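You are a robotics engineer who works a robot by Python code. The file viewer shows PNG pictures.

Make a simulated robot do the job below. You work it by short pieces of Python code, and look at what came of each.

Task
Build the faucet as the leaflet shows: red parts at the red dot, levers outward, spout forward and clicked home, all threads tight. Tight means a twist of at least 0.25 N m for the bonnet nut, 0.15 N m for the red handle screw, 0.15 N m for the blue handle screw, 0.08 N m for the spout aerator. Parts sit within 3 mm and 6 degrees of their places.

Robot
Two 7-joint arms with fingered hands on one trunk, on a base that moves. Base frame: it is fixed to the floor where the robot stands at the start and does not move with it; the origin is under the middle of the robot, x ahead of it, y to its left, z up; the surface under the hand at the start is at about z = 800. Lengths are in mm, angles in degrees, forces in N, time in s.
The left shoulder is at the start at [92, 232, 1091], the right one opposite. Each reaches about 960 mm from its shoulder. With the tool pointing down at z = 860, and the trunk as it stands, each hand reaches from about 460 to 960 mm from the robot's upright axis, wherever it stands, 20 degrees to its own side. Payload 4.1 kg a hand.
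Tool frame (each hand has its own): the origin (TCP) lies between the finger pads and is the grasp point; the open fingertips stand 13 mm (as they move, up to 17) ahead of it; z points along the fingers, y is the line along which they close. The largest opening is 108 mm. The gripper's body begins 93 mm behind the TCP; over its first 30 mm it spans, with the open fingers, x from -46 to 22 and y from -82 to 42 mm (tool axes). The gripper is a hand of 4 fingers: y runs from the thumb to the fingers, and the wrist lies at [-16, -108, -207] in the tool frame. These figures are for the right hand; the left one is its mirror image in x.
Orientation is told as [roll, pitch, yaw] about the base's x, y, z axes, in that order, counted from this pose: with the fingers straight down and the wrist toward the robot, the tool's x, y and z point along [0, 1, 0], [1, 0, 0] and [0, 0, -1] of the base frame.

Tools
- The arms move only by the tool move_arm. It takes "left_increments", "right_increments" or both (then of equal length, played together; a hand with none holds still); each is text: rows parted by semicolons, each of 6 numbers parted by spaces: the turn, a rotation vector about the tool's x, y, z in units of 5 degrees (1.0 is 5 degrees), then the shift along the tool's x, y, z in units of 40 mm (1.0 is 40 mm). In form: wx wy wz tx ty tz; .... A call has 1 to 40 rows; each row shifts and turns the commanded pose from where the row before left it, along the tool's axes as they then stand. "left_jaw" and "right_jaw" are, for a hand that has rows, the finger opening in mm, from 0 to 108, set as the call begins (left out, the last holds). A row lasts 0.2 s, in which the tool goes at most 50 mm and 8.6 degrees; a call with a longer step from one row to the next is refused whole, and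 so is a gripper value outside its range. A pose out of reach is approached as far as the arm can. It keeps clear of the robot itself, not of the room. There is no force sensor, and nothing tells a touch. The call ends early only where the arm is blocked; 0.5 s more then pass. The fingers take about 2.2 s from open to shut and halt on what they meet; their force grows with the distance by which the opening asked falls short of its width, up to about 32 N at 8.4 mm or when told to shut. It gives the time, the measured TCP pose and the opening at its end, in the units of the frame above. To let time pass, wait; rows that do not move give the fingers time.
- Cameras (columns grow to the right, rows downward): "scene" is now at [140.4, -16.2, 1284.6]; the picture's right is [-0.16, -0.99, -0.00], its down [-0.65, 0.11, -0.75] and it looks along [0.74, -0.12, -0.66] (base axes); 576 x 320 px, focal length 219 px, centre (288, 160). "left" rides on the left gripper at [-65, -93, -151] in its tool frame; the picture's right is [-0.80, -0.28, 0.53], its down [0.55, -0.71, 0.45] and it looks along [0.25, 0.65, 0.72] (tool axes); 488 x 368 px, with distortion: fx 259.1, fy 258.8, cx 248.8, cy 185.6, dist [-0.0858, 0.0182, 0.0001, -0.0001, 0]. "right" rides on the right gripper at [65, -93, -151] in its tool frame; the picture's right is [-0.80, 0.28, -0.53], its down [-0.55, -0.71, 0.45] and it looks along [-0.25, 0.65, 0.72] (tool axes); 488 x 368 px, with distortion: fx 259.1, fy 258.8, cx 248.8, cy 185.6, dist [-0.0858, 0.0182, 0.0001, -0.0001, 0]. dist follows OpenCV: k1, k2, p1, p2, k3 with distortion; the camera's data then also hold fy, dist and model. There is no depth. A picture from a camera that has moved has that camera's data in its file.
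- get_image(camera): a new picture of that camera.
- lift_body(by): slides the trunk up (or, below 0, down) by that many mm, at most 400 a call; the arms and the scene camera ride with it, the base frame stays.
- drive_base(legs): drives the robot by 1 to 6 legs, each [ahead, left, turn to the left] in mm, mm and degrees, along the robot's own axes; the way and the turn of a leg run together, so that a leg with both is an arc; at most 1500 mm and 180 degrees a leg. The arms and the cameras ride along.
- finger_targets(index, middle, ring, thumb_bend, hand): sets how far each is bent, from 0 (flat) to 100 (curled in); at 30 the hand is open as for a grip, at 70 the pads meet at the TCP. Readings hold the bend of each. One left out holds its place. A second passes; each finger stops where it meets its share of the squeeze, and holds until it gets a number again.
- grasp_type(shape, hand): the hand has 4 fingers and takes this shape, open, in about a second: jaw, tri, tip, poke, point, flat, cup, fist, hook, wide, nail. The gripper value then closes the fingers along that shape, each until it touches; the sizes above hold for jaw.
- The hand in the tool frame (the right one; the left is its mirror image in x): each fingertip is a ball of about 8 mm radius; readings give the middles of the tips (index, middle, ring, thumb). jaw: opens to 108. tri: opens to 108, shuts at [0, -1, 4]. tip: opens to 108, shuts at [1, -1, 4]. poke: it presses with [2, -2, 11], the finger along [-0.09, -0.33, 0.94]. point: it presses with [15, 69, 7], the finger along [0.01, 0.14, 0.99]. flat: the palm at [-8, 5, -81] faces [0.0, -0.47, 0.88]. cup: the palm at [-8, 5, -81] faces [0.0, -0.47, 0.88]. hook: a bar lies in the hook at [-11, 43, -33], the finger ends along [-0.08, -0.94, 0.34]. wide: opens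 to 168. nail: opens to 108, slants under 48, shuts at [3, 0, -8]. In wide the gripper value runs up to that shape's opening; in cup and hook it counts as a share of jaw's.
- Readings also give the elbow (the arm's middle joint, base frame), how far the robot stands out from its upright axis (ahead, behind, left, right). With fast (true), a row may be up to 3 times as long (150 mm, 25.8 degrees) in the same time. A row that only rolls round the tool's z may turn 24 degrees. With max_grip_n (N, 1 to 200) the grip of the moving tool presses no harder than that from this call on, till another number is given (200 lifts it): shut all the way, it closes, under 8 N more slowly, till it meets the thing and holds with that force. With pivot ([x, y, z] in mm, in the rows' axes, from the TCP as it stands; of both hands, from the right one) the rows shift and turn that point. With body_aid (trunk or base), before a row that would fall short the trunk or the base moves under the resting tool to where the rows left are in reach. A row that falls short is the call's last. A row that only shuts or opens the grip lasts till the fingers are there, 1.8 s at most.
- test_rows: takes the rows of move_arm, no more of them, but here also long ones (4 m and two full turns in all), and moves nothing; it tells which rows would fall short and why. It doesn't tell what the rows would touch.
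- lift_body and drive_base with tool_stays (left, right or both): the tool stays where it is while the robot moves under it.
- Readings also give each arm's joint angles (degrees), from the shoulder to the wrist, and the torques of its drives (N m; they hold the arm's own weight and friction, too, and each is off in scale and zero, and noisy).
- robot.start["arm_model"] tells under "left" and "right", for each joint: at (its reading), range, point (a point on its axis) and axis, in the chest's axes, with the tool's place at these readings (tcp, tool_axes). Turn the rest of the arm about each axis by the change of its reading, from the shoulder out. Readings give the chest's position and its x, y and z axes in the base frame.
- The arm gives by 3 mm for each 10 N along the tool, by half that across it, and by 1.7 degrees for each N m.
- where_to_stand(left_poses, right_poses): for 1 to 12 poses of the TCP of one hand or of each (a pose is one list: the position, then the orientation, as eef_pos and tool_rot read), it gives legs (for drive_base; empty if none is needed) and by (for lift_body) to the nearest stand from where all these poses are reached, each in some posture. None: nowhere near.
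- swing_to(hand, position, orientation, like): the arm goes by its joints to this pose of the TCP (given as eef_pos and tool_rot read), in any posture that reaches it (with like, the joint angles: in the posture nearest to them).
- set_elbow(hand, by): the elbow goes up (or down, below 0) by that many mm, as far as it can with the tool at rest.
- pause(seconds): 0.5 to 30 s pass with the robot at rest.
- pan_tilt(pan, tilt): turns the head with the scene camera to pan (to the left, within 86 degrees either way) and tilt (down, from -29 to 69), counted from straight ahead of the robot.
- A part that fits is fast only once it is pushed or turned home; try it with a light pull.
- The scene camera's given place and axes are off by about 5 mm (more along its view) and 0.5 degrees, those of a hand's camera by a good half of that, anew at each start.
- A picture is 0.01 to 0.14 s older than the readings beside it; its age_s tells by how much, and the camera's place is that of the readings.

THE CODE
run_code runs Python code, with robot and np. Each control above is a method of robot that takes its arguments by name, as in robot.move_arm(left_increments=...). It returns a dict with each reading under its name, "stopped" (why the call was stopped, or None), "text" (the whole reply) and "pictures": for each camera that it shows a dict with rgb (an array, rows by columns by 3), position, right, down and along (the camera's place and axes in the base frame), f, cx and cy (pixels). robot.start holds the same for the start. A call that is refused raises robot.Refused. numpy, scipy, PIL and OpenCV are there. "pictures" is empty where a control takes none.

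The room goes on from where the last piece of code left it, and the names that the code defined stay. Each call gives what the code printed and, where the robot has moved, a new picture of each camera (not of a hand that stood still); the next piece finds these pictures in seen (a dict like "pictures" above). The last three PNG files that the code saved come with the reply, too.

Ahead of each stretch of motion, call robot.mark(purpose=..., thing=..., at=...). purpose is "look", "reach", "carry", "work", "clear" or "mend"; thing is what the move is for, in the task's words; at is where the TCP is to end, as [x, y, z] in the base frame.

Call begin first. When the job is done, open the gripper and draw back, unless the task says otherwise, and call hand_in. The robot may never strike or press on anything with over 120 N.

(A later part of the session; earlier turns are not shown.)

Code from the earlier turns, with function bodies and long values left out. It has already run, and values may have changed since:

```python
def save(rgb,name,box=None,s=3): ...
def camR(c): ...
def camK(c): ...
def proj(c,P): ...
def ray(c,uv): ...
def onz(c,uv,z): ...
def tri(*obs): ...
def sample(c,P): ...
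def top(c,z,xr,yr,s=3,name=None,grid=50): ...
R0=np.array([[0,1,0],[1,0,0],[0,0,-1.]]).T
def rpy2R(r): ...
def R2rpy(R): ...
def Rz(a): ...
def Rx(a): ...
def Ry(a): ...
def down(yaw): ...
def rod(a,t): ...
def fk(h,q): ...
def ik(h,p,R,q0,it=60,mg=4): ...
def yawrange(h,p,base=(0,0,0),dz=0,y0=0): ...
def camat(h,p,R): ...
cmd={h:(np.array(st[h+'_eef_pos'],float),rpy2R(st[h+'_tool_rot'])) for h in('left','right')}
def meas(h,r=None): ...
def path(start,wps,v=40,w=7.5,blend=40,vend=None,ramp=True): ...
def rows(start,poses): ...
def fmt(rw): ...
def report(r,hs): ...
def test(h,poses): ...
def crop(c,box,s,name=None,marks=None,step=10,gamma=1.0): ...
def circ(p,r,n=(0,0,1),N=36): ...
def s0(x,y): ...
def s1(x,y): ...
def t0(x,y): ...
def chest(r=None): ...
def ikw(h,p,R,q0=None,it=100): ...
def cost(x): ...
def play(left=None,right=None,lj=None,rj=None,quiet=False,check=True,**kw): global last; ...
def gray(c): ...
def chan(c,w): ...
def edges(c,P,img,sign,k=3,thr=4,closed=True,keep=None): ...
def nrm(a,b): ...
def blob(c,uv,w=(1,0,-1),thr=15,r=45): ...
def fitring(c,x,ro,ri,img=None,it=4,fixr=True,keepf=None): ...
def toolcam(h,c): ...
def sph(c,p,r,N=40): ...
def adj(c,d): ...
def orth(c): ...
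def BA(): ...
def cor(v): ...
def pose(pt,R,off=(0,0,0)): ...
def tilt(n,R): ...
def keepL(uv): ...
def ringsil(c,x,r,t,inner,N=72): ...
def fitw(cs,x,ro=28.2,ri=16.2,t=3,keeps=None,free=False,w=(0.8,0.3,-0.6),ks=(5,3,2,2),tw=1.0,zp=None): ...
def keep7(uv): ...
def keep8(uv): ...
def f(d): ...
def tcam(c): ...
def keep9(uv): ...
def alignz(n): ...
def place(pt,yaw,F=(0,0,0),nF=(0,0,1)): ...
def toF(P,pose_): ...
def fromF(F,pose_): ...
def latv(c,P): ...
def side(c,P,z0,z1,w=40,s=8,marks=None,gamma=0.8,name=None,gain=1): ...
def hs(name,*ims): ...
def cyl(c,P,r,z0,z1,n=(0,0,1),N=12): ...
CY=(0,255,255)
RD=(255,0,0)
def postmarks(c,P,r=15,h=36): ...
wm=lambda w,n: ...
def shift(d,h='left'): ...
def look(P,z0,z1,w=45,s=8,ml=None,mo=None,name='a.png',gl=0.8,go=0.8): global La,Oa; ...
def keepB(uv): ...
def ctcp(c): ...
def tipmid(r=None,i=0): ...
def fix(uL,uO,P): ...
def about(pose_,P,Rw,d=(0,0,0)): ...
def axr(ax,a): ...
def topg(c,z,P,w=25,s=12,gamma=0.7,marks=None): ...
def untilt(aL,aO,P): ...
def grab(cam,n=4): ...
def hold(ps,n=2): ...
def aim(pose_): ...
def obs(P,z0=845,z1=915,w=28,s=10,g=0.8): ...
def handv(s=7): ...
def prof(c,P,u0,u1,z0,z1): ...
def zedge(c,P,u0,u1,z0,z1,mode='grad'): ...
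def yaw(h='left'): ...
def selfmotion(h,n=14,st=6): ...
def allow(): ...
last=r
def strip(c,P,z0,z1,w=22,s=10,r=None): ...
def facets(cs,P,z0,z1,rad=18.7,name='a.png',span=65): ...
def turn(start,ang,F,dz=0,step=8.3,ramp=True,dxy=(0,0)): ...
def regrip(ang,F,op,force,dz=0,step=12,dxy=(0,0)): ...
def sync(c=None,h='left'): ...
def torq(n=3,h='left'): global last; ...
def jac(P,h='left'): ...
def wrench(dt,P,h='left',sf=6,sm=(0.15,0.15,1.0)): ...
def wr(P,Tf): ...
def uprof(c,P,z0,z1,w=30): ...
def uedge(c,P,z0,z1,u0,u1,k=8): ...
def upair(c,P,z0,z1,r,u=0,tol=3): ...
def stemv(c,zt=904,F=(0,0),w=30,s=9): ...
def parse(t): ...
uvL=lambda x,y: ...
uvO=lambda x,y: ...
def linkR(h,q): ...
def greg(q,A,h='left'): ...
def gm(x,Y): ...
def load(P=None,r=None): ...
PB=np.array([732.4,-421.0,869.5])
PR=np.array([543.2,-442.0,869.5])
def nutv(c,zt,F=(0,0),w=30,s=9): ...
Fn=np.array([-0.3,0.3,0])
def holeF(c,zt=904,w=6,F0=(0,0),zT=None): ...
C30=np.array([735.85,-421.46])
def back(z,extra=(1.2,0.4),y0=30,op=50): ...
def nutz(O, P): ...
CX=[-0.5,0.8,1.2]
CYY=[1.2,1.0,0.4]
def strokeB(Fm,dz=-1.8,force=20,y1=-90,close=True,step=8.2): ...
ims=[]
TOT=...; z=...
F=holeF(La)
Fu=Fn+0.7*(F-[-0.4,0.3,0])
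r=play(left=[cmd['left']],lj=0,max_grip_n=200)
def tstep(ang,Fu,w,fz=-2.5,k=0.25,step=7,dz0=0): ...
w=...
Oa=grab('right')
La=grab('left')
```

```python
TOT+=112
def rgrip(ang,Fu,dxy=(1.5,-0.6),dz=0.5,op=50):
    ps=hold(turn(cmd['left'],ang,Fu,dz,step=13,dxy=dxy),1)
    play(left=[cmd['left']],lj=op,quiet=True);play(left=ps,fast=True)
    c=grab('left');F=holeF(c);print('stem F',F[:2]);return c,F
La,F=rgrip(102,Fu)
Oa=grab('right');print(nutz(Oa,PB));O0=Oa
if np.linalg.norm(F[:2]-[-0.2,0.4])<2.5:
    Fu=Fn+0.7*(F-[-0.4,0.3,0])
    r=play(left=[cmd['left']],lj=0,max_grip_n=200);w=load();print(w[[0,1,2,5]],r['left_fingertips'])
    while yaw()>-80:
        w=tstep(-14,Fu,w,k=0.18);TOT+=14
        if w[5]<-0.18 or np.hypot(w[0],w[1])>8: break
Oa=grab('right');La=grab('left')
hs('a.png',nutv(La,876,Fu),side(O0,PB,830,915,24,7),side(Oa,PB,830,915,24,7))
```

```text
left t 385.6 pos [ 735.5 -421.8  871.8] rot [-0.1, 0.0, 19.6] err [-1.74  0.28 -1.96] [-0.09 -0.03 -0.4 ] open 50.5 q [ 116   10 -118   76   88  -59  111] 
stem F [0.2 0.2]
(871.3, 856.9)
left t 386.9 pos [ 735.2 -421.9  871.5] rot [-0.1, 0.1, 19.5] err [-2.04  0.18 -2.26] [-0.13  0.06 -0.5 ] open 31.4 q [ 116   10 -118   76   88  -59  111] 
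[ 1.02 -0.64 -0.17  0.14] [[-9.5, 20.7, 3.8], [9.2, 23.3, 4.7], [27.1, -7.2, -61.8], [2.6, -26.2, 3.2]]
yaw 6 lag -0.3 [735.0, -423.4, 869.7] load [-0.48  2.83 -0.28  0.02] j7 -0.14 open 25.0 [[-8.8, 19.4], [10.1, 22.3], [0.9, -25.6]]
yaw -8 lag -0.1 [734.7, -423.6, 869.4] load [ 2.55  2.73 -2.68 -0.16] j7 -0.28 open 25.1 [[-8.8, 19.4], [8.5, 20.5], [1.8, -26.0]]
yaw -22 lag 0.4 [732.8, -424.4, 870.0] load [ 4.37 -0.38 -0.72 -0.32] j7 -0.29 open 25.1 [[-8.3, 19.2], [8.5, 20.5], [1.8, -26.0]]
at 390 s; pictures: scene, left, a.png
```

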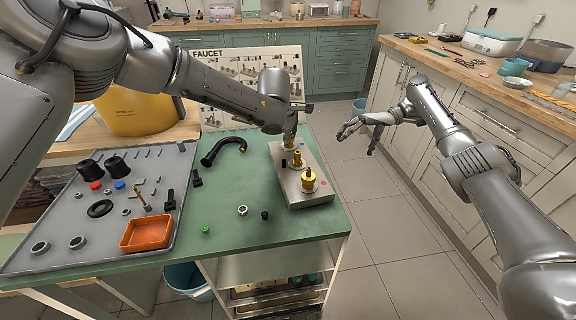

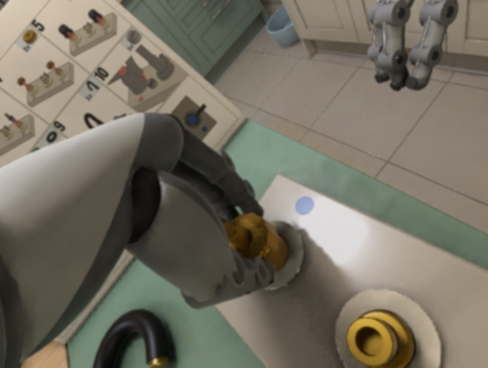

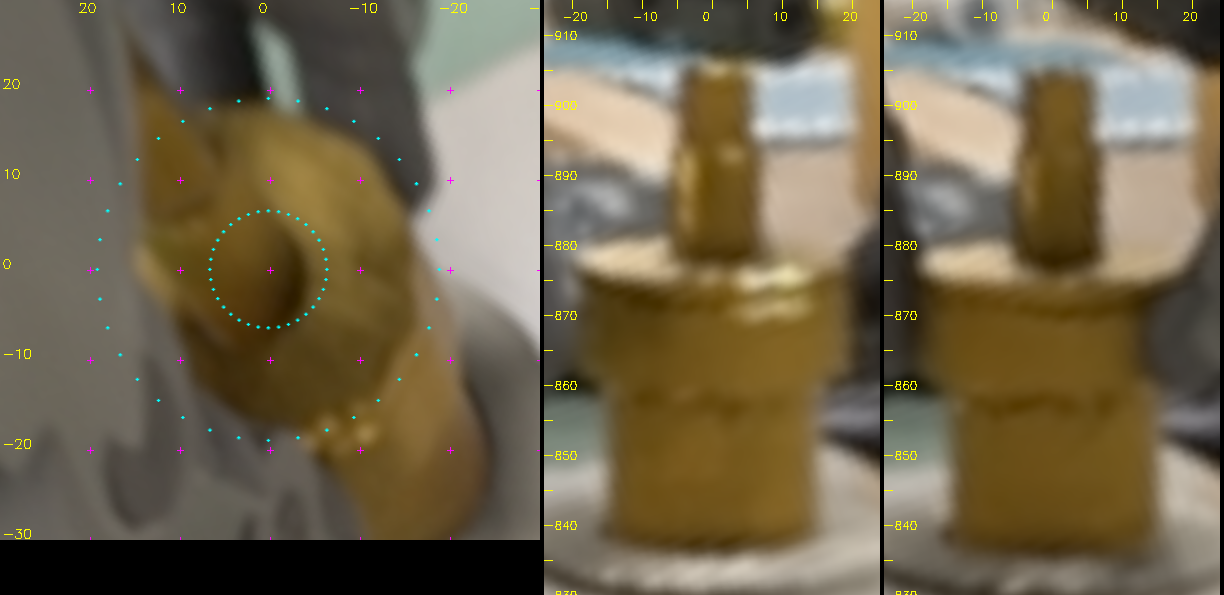

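```python
Fu=np.array([-0.2,2.3,0]);peak=-w[5]
for i in range(3):
    w=tstep(-4,Fu,w,k=0.12,step=2.1);TOT+=4
    if -w[5]>0.41 or -w[5]<peak-0.12 or np.hypot(w[0],w[1])>8: break
    peak=max(peak,-w[5])
O1=Oa;Oa=grab('right');La=grab('left')
hs('a.png',nutv(La,876,Fu),side(O1,PB,830,915,24,7),side(Oa,PB,830,915,24,7))
```

```text
yaw -26 lag 0.4 [732.6, -424.2, 870.0] load [ 6.19  0.81 -0.68 -0.27] j7 -0.38 open 25.1 [[-8.3, 19.2], [8.5, 20.5], [1.8, -26.0]]
yaw -30 lag 0.6 [731.4, -423.7, 870.3] load [ 2.98  1.36 -1.9  -0.37] j7 -0.43 open 24.8 [[-8.4, 19.4], [8.5, 20.5], [2.2, -25.5]]
yaw -34 lag 0.7 [731.0, -424.1, 870.3] load [ 2.99  0.32 -0.28 -0.38] j7 -0.47 open 24.4 [[-9.8, 19.1], [8.5, 20.5], [2.2, -25.5]]
at 394 s; pictures: scene, left, a.png
```

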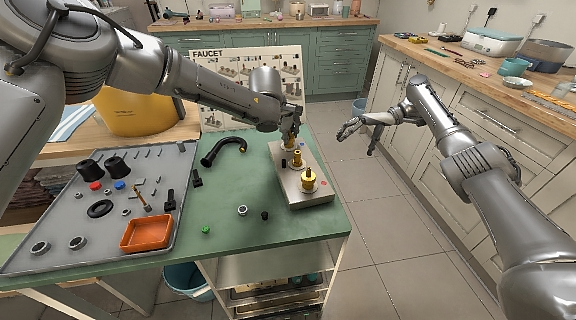

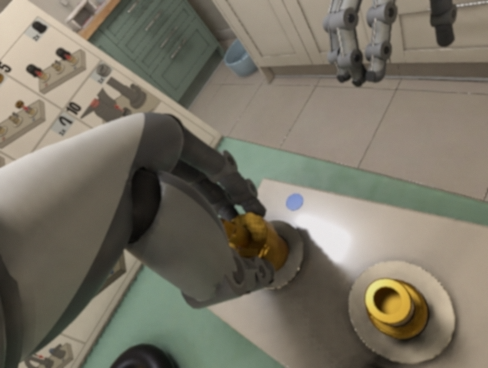

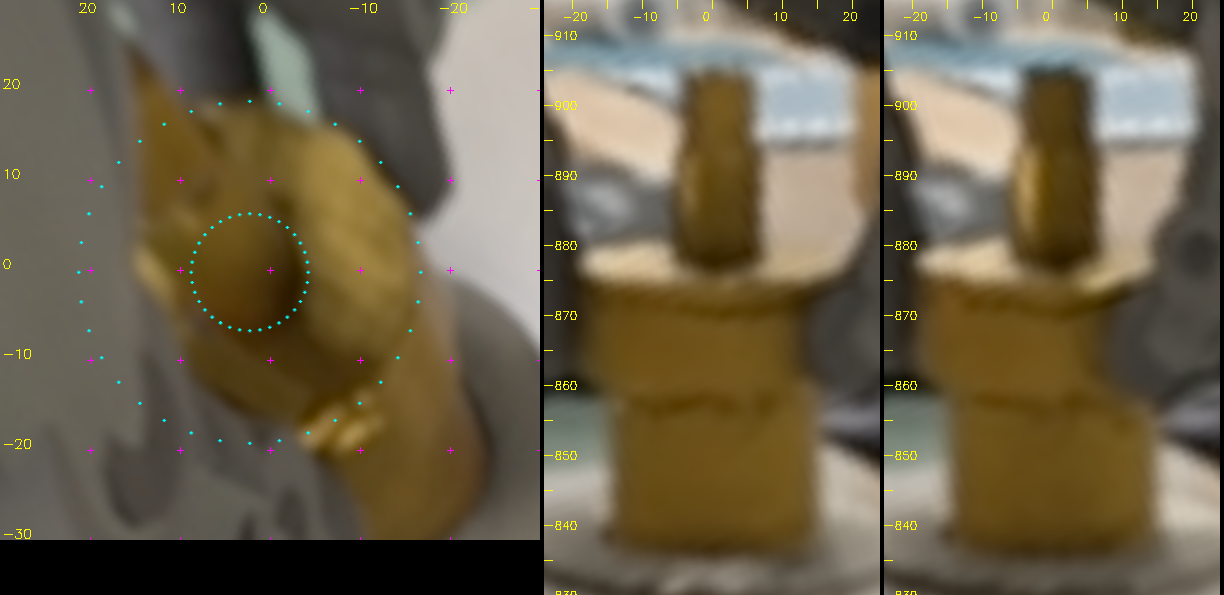

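```python
robot.mark(purpose='clear',thing='bonnet nut (blue side)',at=[731,-423,940])
r=play(left=[cmd['left']],lj=68);print(load())
La=grab('left');sync(La);OFF=np.zeros(3)
BA=np.array([719,114.5,862.]);BB=np.array([718,188,862.])
wps=[shift([0,0,85]),(np.array([715,-100,965.]),down(-18)),(np.array([BA[0],BA[1],945.]),down(-5)),(np.array([BA[0],BA[1],893.]),down(-5))]
robot.mark(purpose='reach',thing='first bell',at=[719,114.5,852])
r=play(left=hold(path(cmd['left'],wps,v=45,w=8.2,blend=35),1));print(r['left_elbow'])
La=grab('left')
hs('a.png',topg(La,862,BA,45,7,marks=[(circ(BA,24),CY),(circ(BA,7.5),CY),(circ([BA[0],BA[1],805.3],29),RD)]),crop(La,(180,130,380,330),3.2,gamma=0.6))
```

```text
left t 395.5 pos [ 730.9 -423.6  870.2] rot [-0.2, 0.0, -34.2] err [-3.56 -0.7  -1.84] [-0.17  0.11 -0.2 ] open 66.7 q [ 112   23 -116   84   80  -28   65] 
[-0.74  0.41  0.89  0.02  0.04  0.02]
left t 400.2 pos [720.7 112.1 891.3] rot [0.0, 0.2, -5.6] err [ 1.7 -2.4 -1.7] [ 0.02  0.2  -0.6 ] open 66.8 q [ 106   78 -124  100   79  -29   48] 
[300.3, 218.7, 1227.3]
at 400 s; pictures: scene, left, a.png
```

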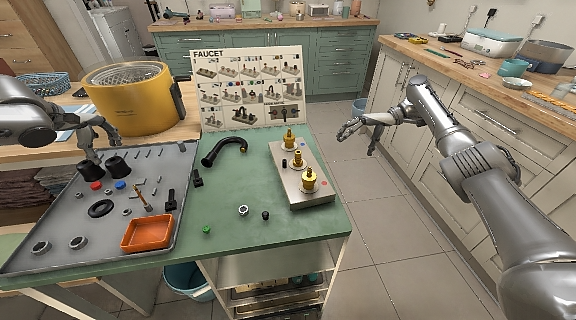

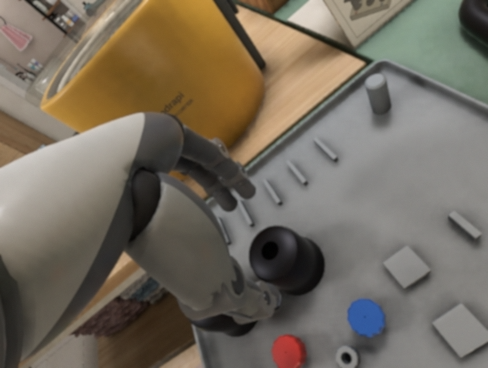

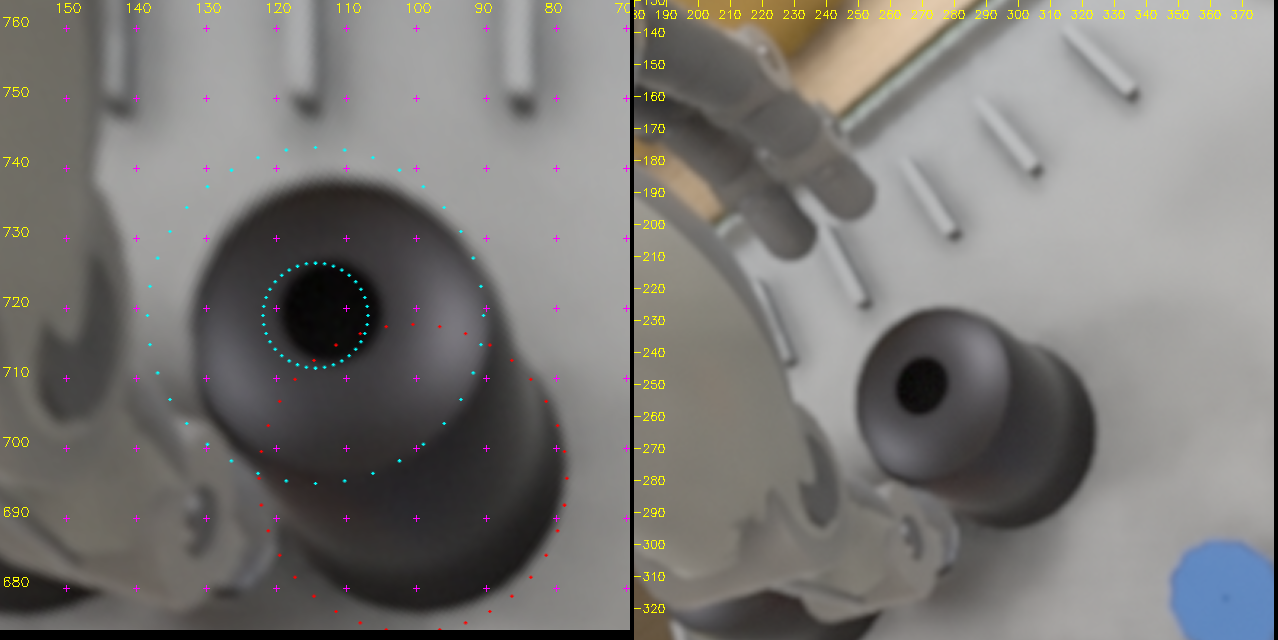

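```python
BA=np.array([719.5,112.8,863.])
pc=ctcp(La);print(pc[0],toF(BA,pc))
d=BA-pc[0]-[0.3,0.3,0];d[2]=849-(pc[0][2]+last['left_eef_pos'][2])/2
r=play(left=hold(path(cmd['left'],[shift([d[0],d[1],-15]),shift(d)],v=14,blend=6),1))
r=play(left=[cmd['left']],lj=0,max_grip_n=14);print(r['left_fingertips'],load())
La=grab('left');Ft=tcam(La)
zF=863-r['left_eef_pos'][2]
hs('a.png',topg(Ft,zF,(0,0),35,9,marks=[(circ([0,0,zF],7),CY),(circ([0,0,zF-4.5],21),CY),(circ([0,0,805.3-r['left_eef_pos'][2]],27),RD)]),crop(La,(180,160,380,340),3.5,gamma=0.6))
```

```text
[720.55 111.48 890.52] [ -1.06   1.19 -27.53]
left t 401.7 pos [719.7 115.2 847.9] rot [0.0, 0.2, -5.6] err [ 2.05 -0.32 -3.19] [ 0.02  0.2  -0.6 ] open 66.8 q [ 101   76 -125  100   72  -25   54] 
left t 403.2 pos [719.5 115.5 847.6] rot [0.0, 0.2, -5.6] err [ 1.85 -0.02 -3.49] [ 0.02  0.2  -0.6 ] open 43.6 q [ 101   76 -125  100   72  -25   54] 
[[-10.2, 27.4, 4.4], [9.6, 27.5, 4.8], [27.7, -6.9, -63.0], [3.1, -30.9, 2.9]] [-2.81 -0.27  2.22 -0.04  0.04 -0.04]
at 403 s; pictures: scene, left, a.png
```

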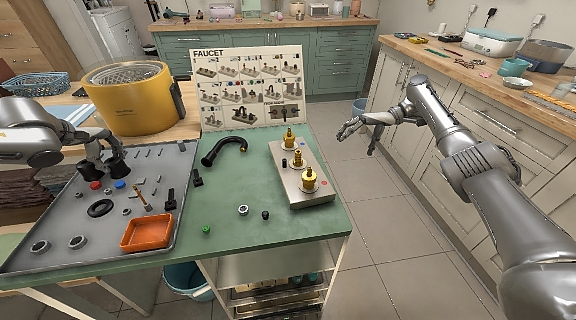

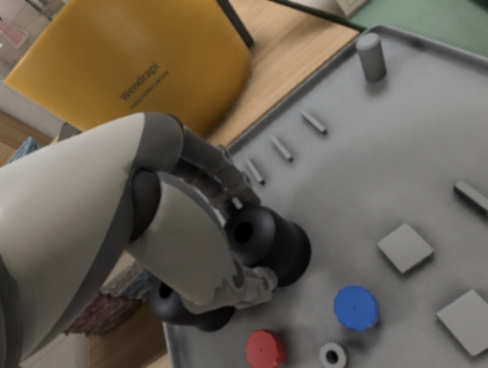

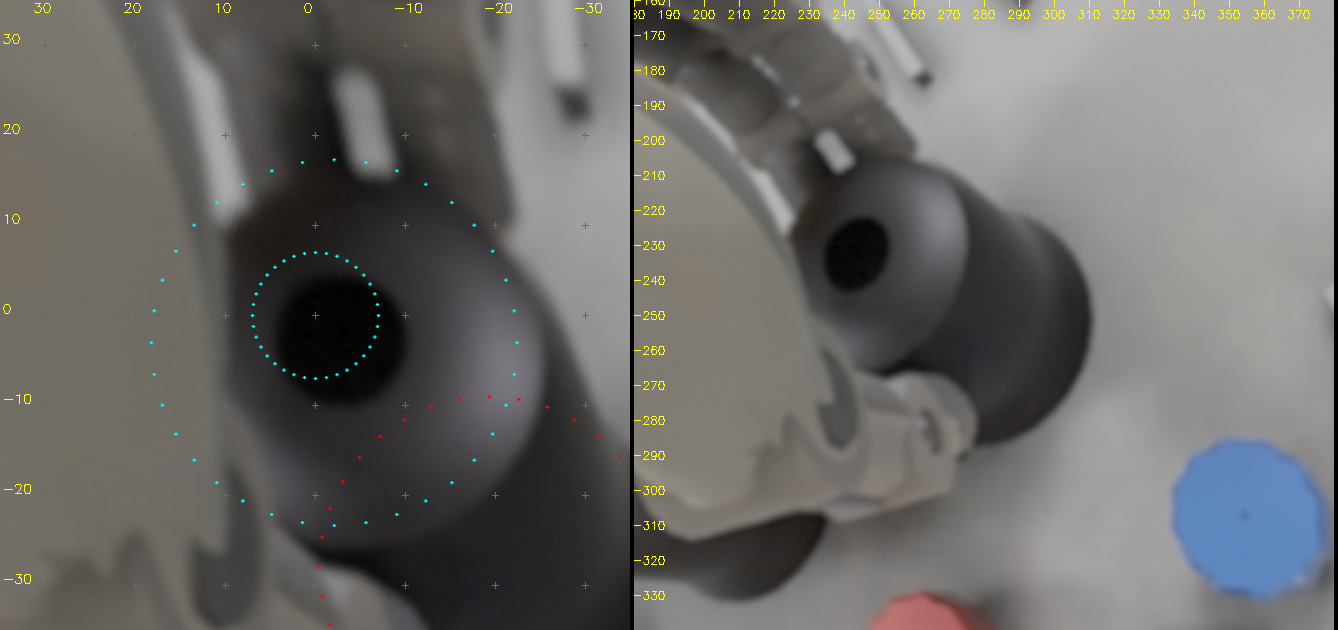

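```python
Fb=np.array([-0.8,-1.4,0]);zb=805.3-847.8
robot.mark(purpose='carry',thing='first bell',at=[543,-442,880])
La=grab('left');sync(La)
tgt=place([PR[0],PR[1],911-zb],-35,F=Fb)
wps=[shift([0,0,135]),(np.array([625,-200,990.]),down(-22)),(tgt[0]+[0,0,30],tgt[1]),tgt]
r=play(left=hold(path(cmd['left'],wps,v=42,w=8,blend=45),1));print(r['left_elbow'],load(),r['left_fingertips'])
look(PR,835,975,40,6,gl=0.6,go=0.7)
Ft=tcam(La);zF=12.7
hs('b.png',topg(Ft,zF,(0,0),35,9,marks=[(circ(Fb+[0,0,zF],7),CY),(circ(Fb+[0,0,zF-4.5],21),CY),(circ(Fb+[0,0,zb],27),RD)]),crop(La,(180,160,380,340),3.5,gamma=0.6,marks=[(circ(Fb+[0,0,zb],27)@(meas('left')[1]@R0.T).T+ctcp(La)[0],RD)]))
```

```text
left t 407.9 pos [ 544.9 -441.2  955.8] rot [-0.1, 0.0, -35.4] err [0.24 0.11 2.3 ] [-0.08  0.06 -0.4 ] open 42.0 q [ 120   34 -102  119   66  -47   90] 
[417.9, -49.4, 1293.1] [ 0.33 -0.59  0.73  0.21 -0.08  0.06] [[-10.2, 27.4, 4.4], [10.3, 26.8, 3.8], [27.4, -3.4, -70.7], [2.2, -28.9, 3.3]]
lat L [-0.03 -1.  ] lat O [0.96 0.27]
at 408 s; pictures: scene, left, a.png, b.png
```

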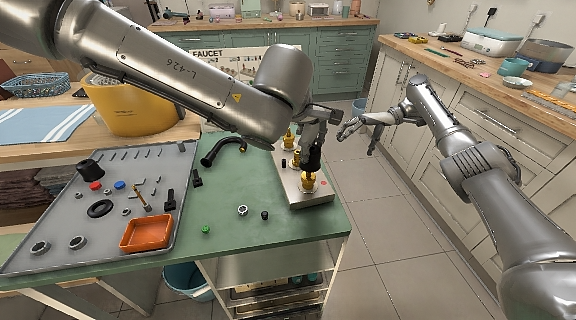

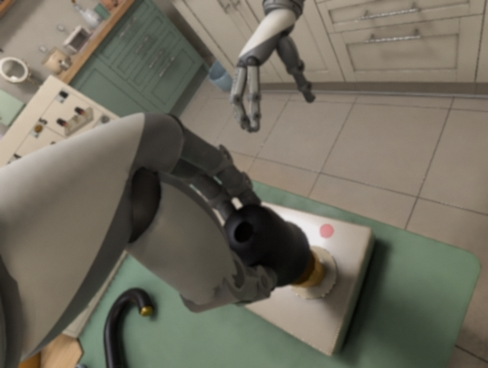

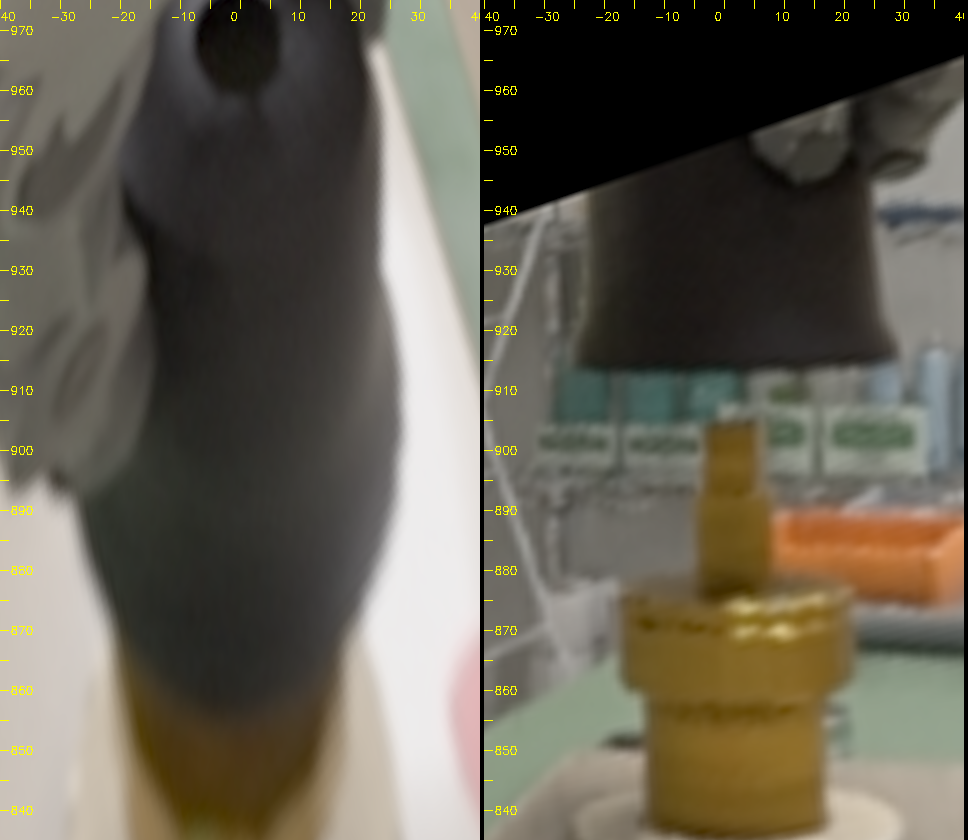

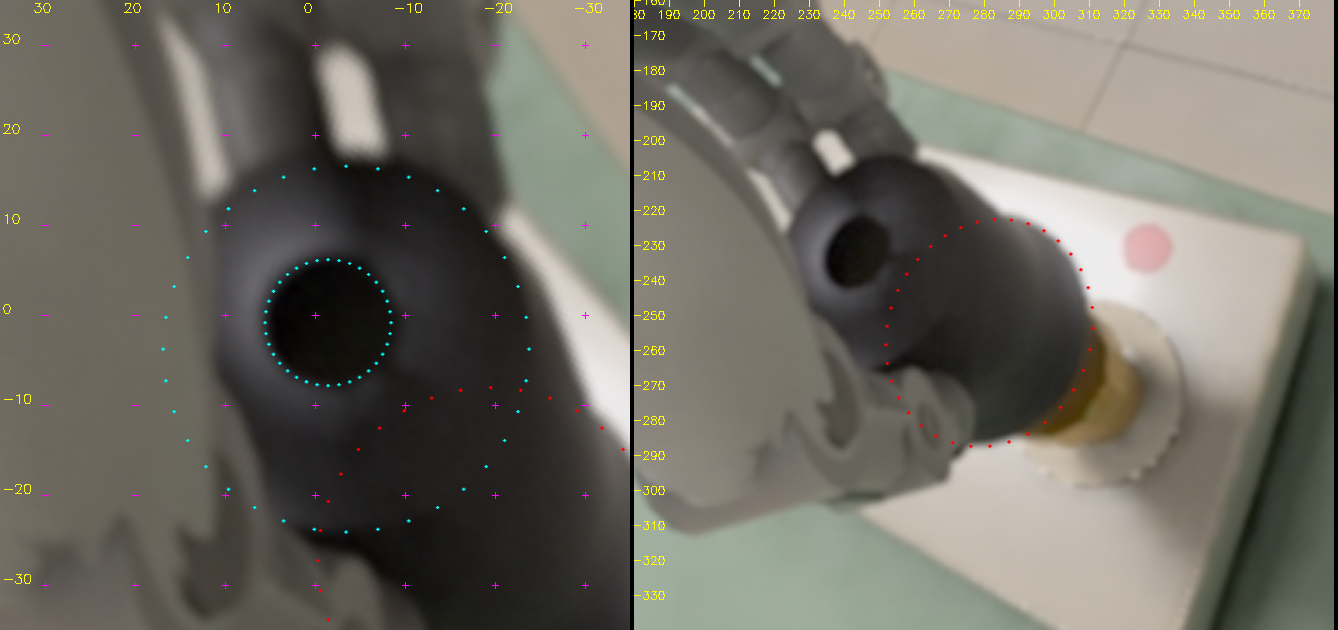

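```python
for z_ in (916,920,925,930,935,940): print('O',z_,upair(Oa,PR,z_-1,z_+1,24.5 if z_>918 else 26.5,2,3.5))
print('O post',upair(Oa,PR,840,850,15,2),'nut',upair(Oa,PR,863,868,19,2),'stem',upair(Oa,PR,880,888,6,2,2))
hs('a.png',side(La,PR,800,900,36,9,None,0.7),side(La,PR,900,1000,30,9,None,0.55))
print('L hole',upair(La,PR,966,970,7,0,2),'washer',upair(La,PR,828,834,28,-1,3),'post',upair(La,PR,826,832,15.5,-1,3))
```

```text
O 916 (-24.5, 29.3, 2.4)
O 920 (-23.5, 27.7, 2.1)
O 925 (-22.4, 25.9, 1.75)
O 930 (-22.1, 25.8, 1.85)
O 935 (-22.3, 25.1, 1.4)
O 940 (-22.8, 24.4, 0.8)
O post (-13.1, 17.0, 1.95) nut (-17.4, 21.2, 1.9) stem (-4.5, 8.1, 1.8)
L hole (-7.7, 6.9, -0.4) washer (-26.1, 27.8, 0.85) post (-18.6, 13.2, -2.7)
at 408 s; pictures: a.png
```

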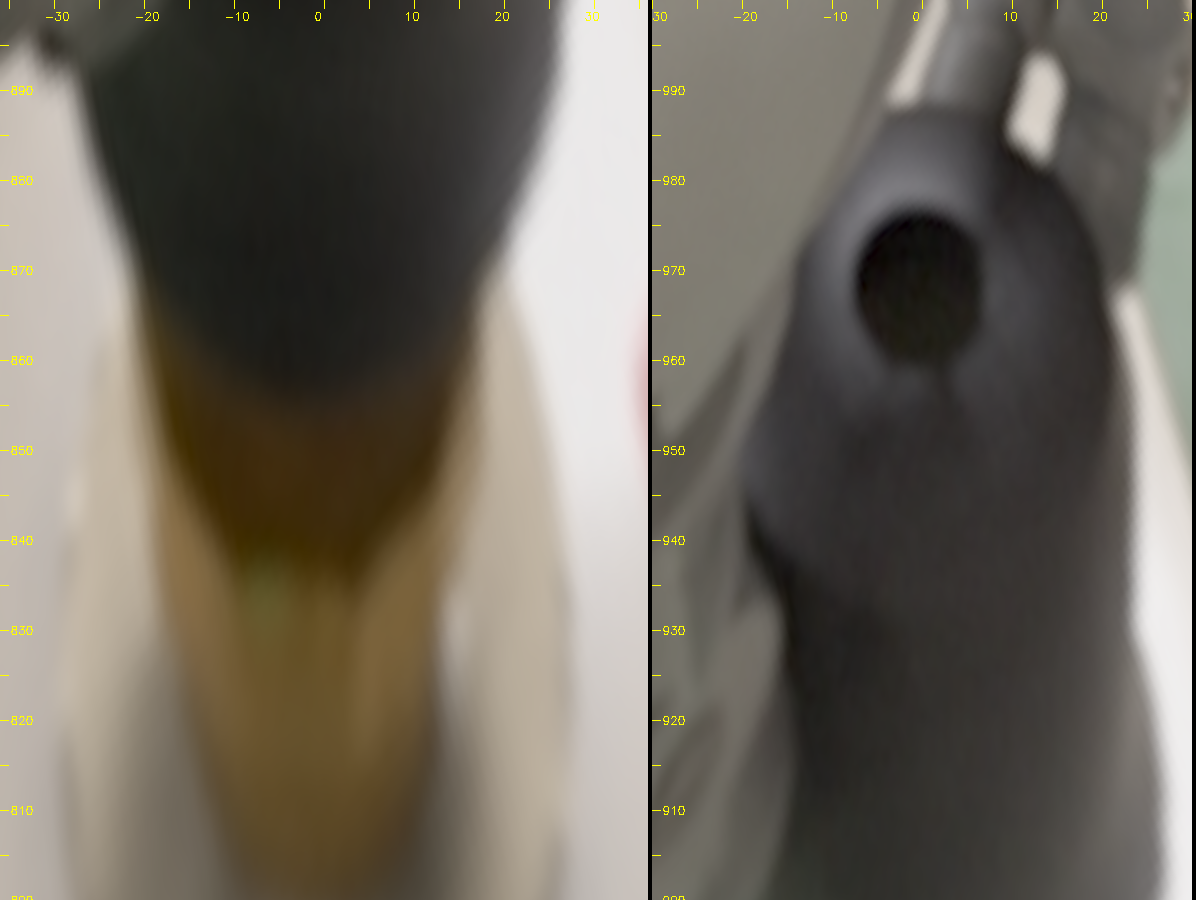

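```python
d=fix(1.2,0,PR);print(d)
r=play(left=hold(path(cmd['left'],[shift(d+[0,0,-15]),shift(d+[0,0,-35])],v=12,blend=4),1));print(load())
look(PR,835,945,36,7,gl=0.6,go=0.7)
for z_ in (881,886,895,905): print('O',z_,upair(Oa,PR,z_-1,z_+1,24.5 if z_>883 else 26.5,2,3.5))
print('O post',upair(Oa,PR,840,850,15,2),'nut',upair(Oa,PR,863,868,19,2))
```

```text
[-0.35  1.21  0.  ]
left t 410.4 pos [ 543.3 -438.8  920.1] rot [-0.1, -0.1, -35.4] err [-1.01  1.3   1.6 ] [-0.14 -0.02 -0.4 ] open 41.9 q [ 115   33 -104  120   59  -48   94] 
[ 0.59  0.04  0.71 -0.04  0.12 -0.04]
lat L [-0.05 -1.  ] lat O [0.96 0.27]
O 881 (-27.2, 27.2, 0.0)
O 886 (-24.4, 25.2, 0.4)
O 895 (-23.3, 23.9, 0.3)
O 905 (-23.0, 23.5, 0.25)
O post (-13.5, 16.8, 1.65) nut (-17.7, 21.0, 1.65)
at 410 s; pictures: scene, left, a.png
```

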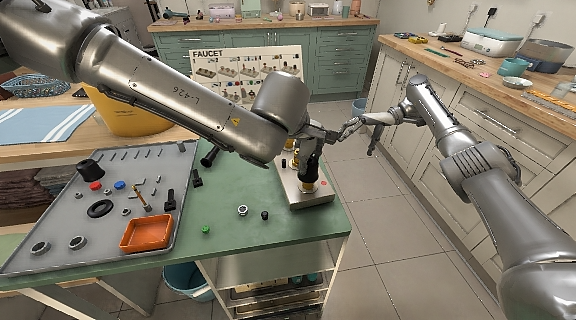

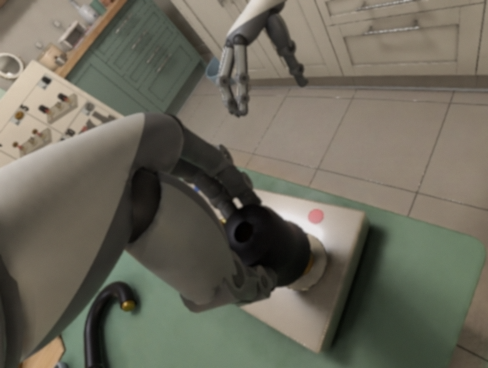

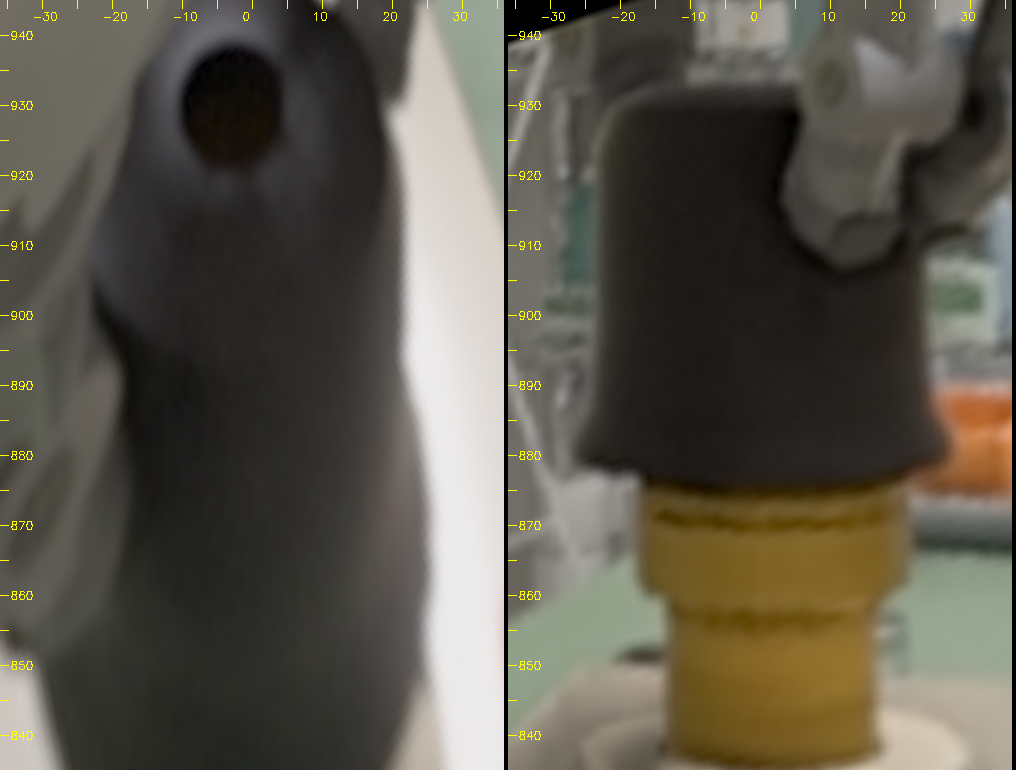

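```python
hs('a.png',side(La,PR,730,860,36,7,None,0.8),topg(La,836,PR,45,9,marks=[(circ([PR[0],PR[1],836],28),CY)]))
uvd=lambda c,P:proj(c,np.array(P))
print(onz(La,np.array([316.,216.]),833.5))
Lp=La
```

```text
[ 549.26 -489.47  833.5 ]
at 410 s; pictures: a.png
```

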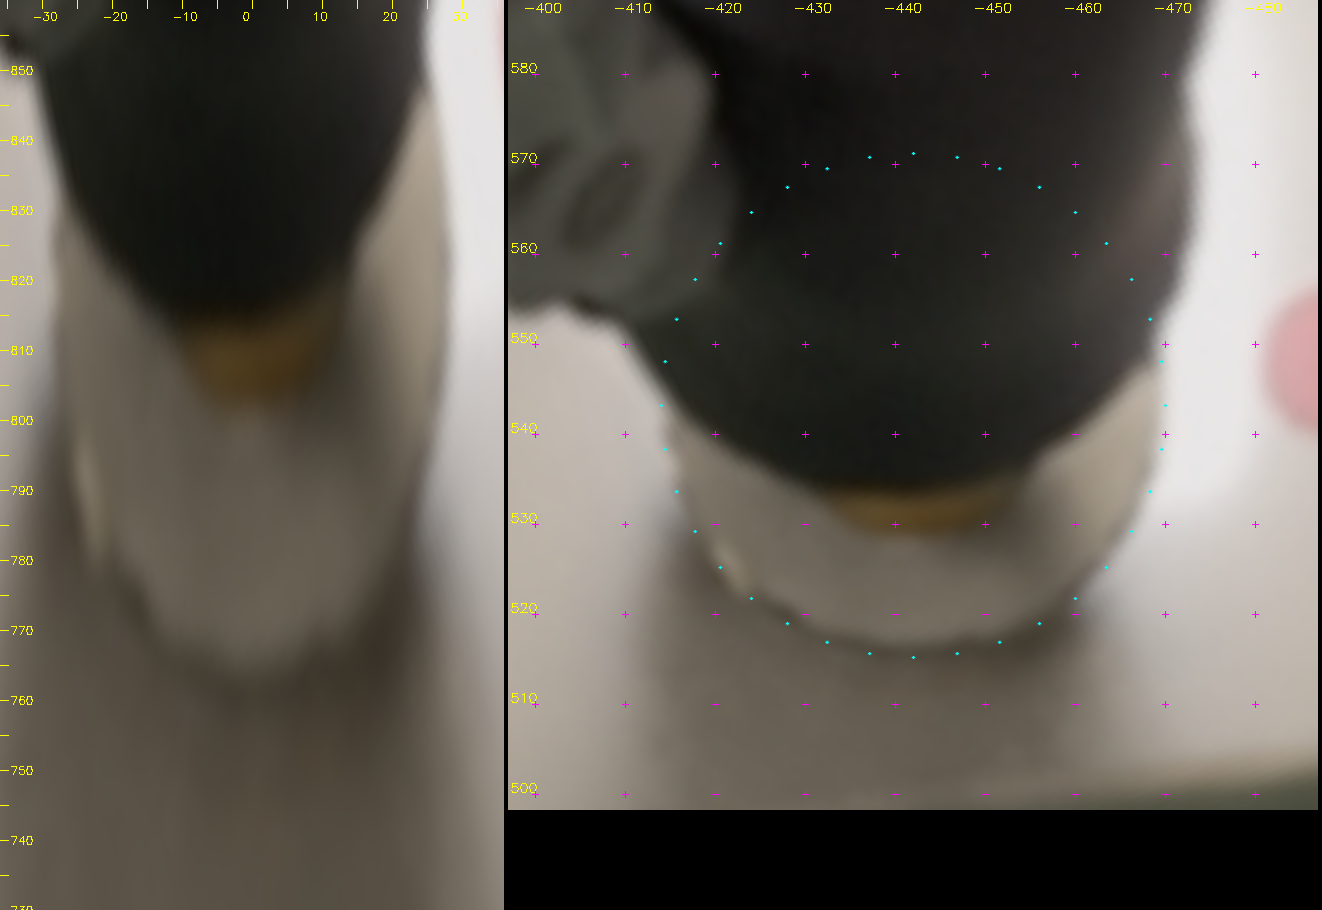

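```python
d=fix(-1.9,-1.35,PR);print(d)
r=play(left=hold(path(cmd['left'],[shift(d+[0,0,-1]),shift(d+[0,0,-23])],v=7,blend=1),1));print(load())
look(PR,825,925,36,8,gl=0.55,go=0.7)
for z_ in (858,863,875,885): print('O',z_,upair(Oa,PR,z_-1,z_+1,24.5 if z_>860 else 26.5,2,3.5))
print('O post',upair(Oa,PR,840,848,15,2))
```

```text
[ 1.97 -2.    0.  ]
left t 412.3 pos [ 546.6 -440.8  897.8] rot [-0.1, 0.0, -35.4] err [0.31 1.3  2.3 ] [-0.08  0.06 -0.4 ] open 41.3 q [ 113   32 -105  119   56  -48   95] 
[ 0.88  0.06  0.61 -0.11  0.11 -0.11]
lat L [-0.03 -1.  ] lat O [0.96 0.27]
O 858 (-24.5, 30.4, 2.95)
O 863 (-22.8, 28.4, 2.8)
O 875 (-21.6, 26.6, 2.5)
O 885 (-20.7, 26.6, 2.95)
O post (-13.3, 16.8, 1.75)
at 412 s; pictures: scene, left, a.png
```

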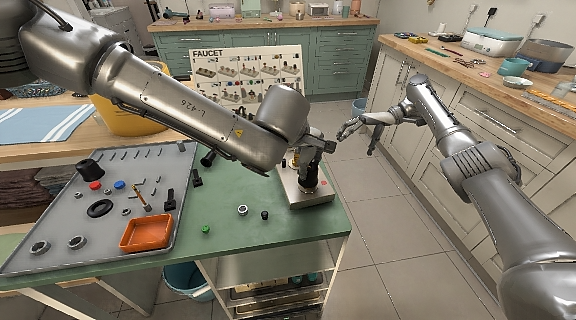

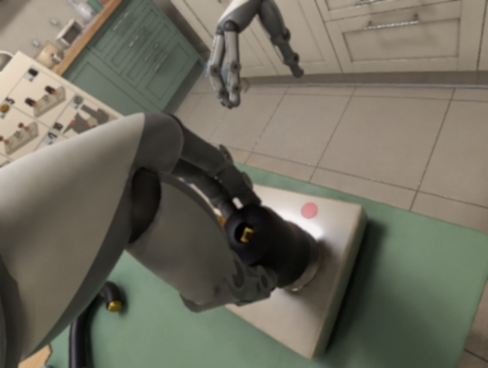

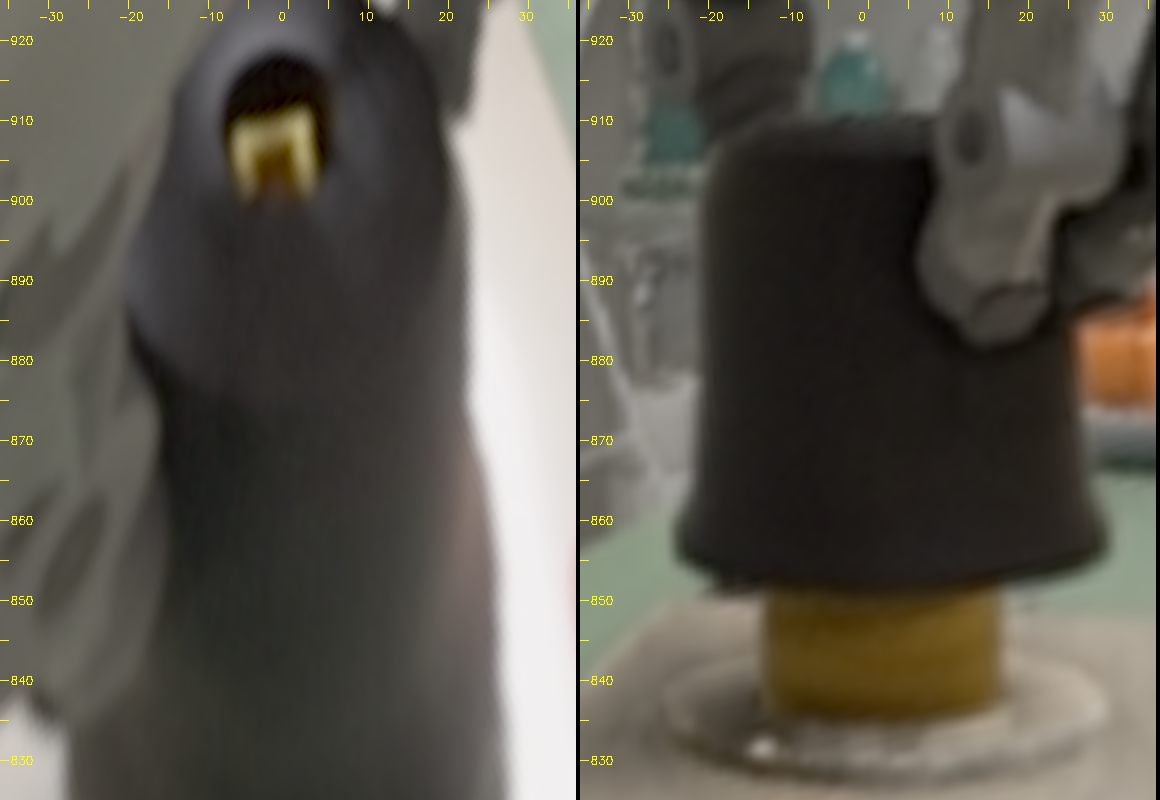

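```python
d=fix(0.5,0.9,PR);print(d)
r=play(left=hold(path(cmd['left'],[shift(d+[0,0,-0.5]),shift(d+[0,0,-19.5])],v=5,blend=0.5),1));print(load())
look(PR,825,925,36,8,gl=0.55,go=0.7)
for z_ in (839,845,865): print('O',z_,upair(Oa,PR,z_-1,z_+1,24.5 if z_>841 else 26.5,2,3.5))
```

```text
[-1.09  0.54  0.  ]
left t 414.4 pos [ 544.4 -440.1  880. ] rot [-0.1, -0.1, -35.4] err [-0.8   1.47  4.  ] [-0.14 -0.02 -0.4 ] open 41.2 q [ 111   31 -105  119   53  -49   97] 
[-0.89  1.63 -0.62  0.11  0.06  0.02]
lat L [-0.03 -1.  ] lat O [0.96 0.27]
O 839 (-25.4, 29.1, 1.85)
O 845 (-23.7, 27.2, 1.75)
O 865 (-22.1, 25.7, 1.8)
at 414 s; pictures: scene, left, a.png
```

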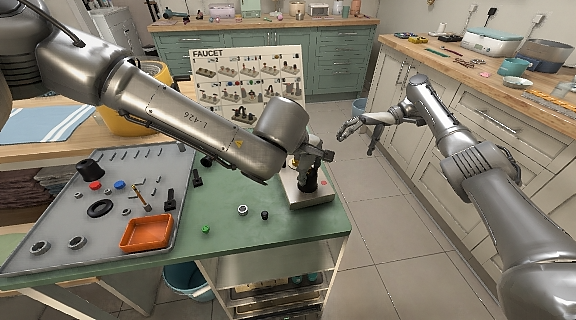

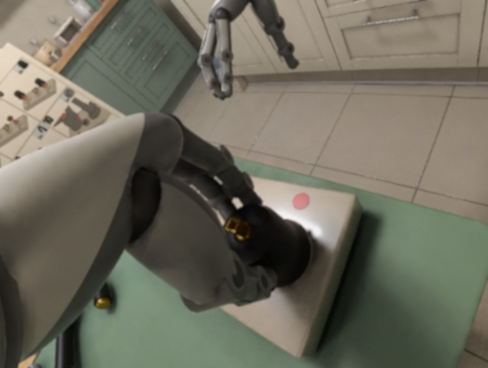

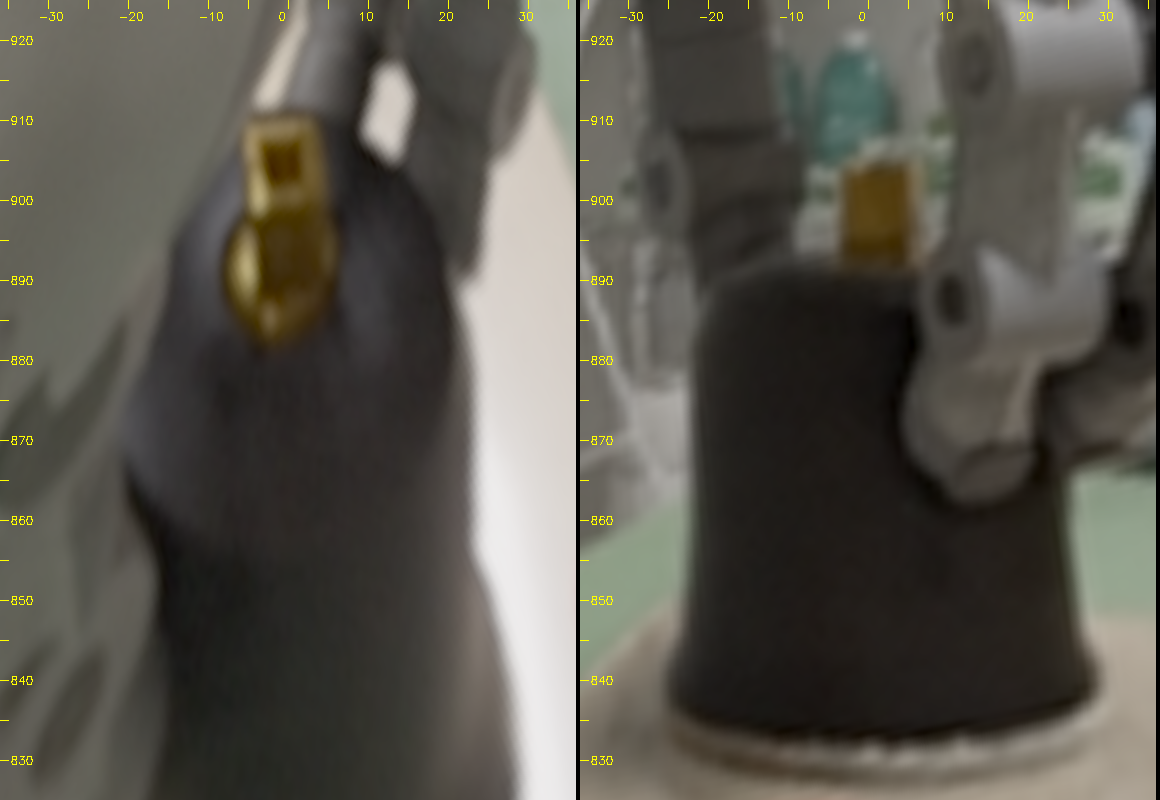

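```python
robot.mark(purpose='work',thing='first bell: press home',at=[544,-441,878])
r=play(left=hold([shift([0.15,-0.3,-1.5]),shift([0.3,-0.5,-3.0])],1));print(load())
O1=Oa;Oa=grab('right')
hs('a.png',side(O1,PR,825,915,32,8,None,0.7),side(Oa,PR,825,915,32,8,None,0.7))
print(zedge(O1,PR,-6,-4,888,896),zedge(Oa,PR,-6,-4,888,896),zedge(O1,PR,-4,6,830,837),zedge(Oa,PR,-4,6,830,837))
```

```text
left t 415.5 pos [ 543.9 -439.4  879.2] rot [0.0, -0.1, -35.4] err [-1.6   2.67  6.2 ] [-0.06 -0.08 -0.4 ] open 42.2 q [ 111   31 -105  118   53  -49   96] 
[-0.59  0.04 -5.66 -0.06  0.15 -0.01]
893.6 892.8 831.5 831.3
at 415 s; pictures: scene, a.png
```

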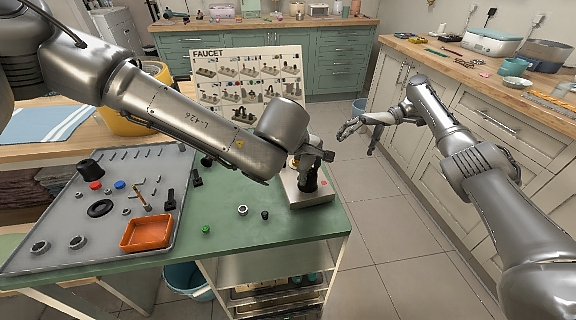

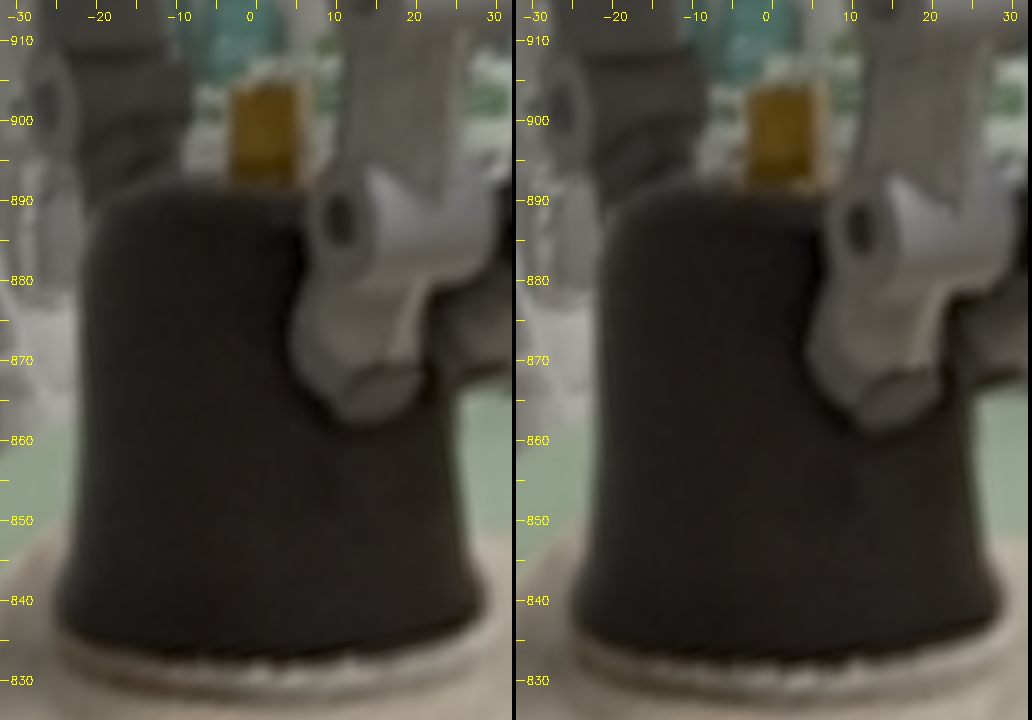

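```python
robot.mark(purpose='clear',thing='first bell',at=[544,-440,950])
r=play(left=[cmd['left']],lj=66);print(load())
La=grab('left');sync(La)
print('stem',holeF(La),fromF(holeF(La),ctcp(La)))
BB=np.array([718.5,186.5,860.5])
wps=[shift([0,0,85]),(np.array([640,-100,975.]),down(-18)),(np.array([BB[0],BB[1],945.]),down(-5)),(np.array([BB[0],BB[1],890.]),down(-5))]
robot.mark(purpose='reach',thing='second bell',at=[718,187,848])
r=play(left=hold(path(cmd['left'],wps,v=45,w=8.2,blend=35),1));print(r['left_elbow'])
La=grab('left')
hs('a.png',topg(La,860.5,BB,45,7,marks=[(circ(BB-[0,0,4.5],21),CY),(circ(BB,7),CY),(circ([BB[0],BB[1],805.3],27),RD)]),crop(La,(180,130,380,330),3.2,gamma=0.6))
print([j['range'] for j in robot.start['arm_model']['left']['joints']] if isinstance(robot.start['arm_model']['left'],dict) and 'joints' in robot.start['arm_model']['left'] else robot.start['arm_model']['left'].keys())
```

```text
left t 417.0 pos [ 544.6 -440.3  876.8] rot [-0.1, 0.0, -35.4] err [-0.9   1.77  3.8 ] [-0.08  0.06 -0.4 ] open 64.6 q [ 110   31 -106  119   52  -49   97] 
[ 0.01 -0.07  0.74  0.03  0.05  0.03]
stem [ 5.9 -6.   0. ] [ 544.46 -449.12  875.26]
left t 422.1 pos [723.2 186.2 889.2] rot [-0.3, 0.4, -5.3] err [ 4.7 -0.3 -0.8] [-0.26  0.43 -0.3 ] open 65.2 q [ 102   80 -120   92   95  -29   27] 
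[289.1, 233.3, 1214.2]
dict_keys(['at', 'range', 'point', 'axis', 'slides', 'tcp', 'tool_axes'])
at 422 s; pictures: scene, left, a.png
```

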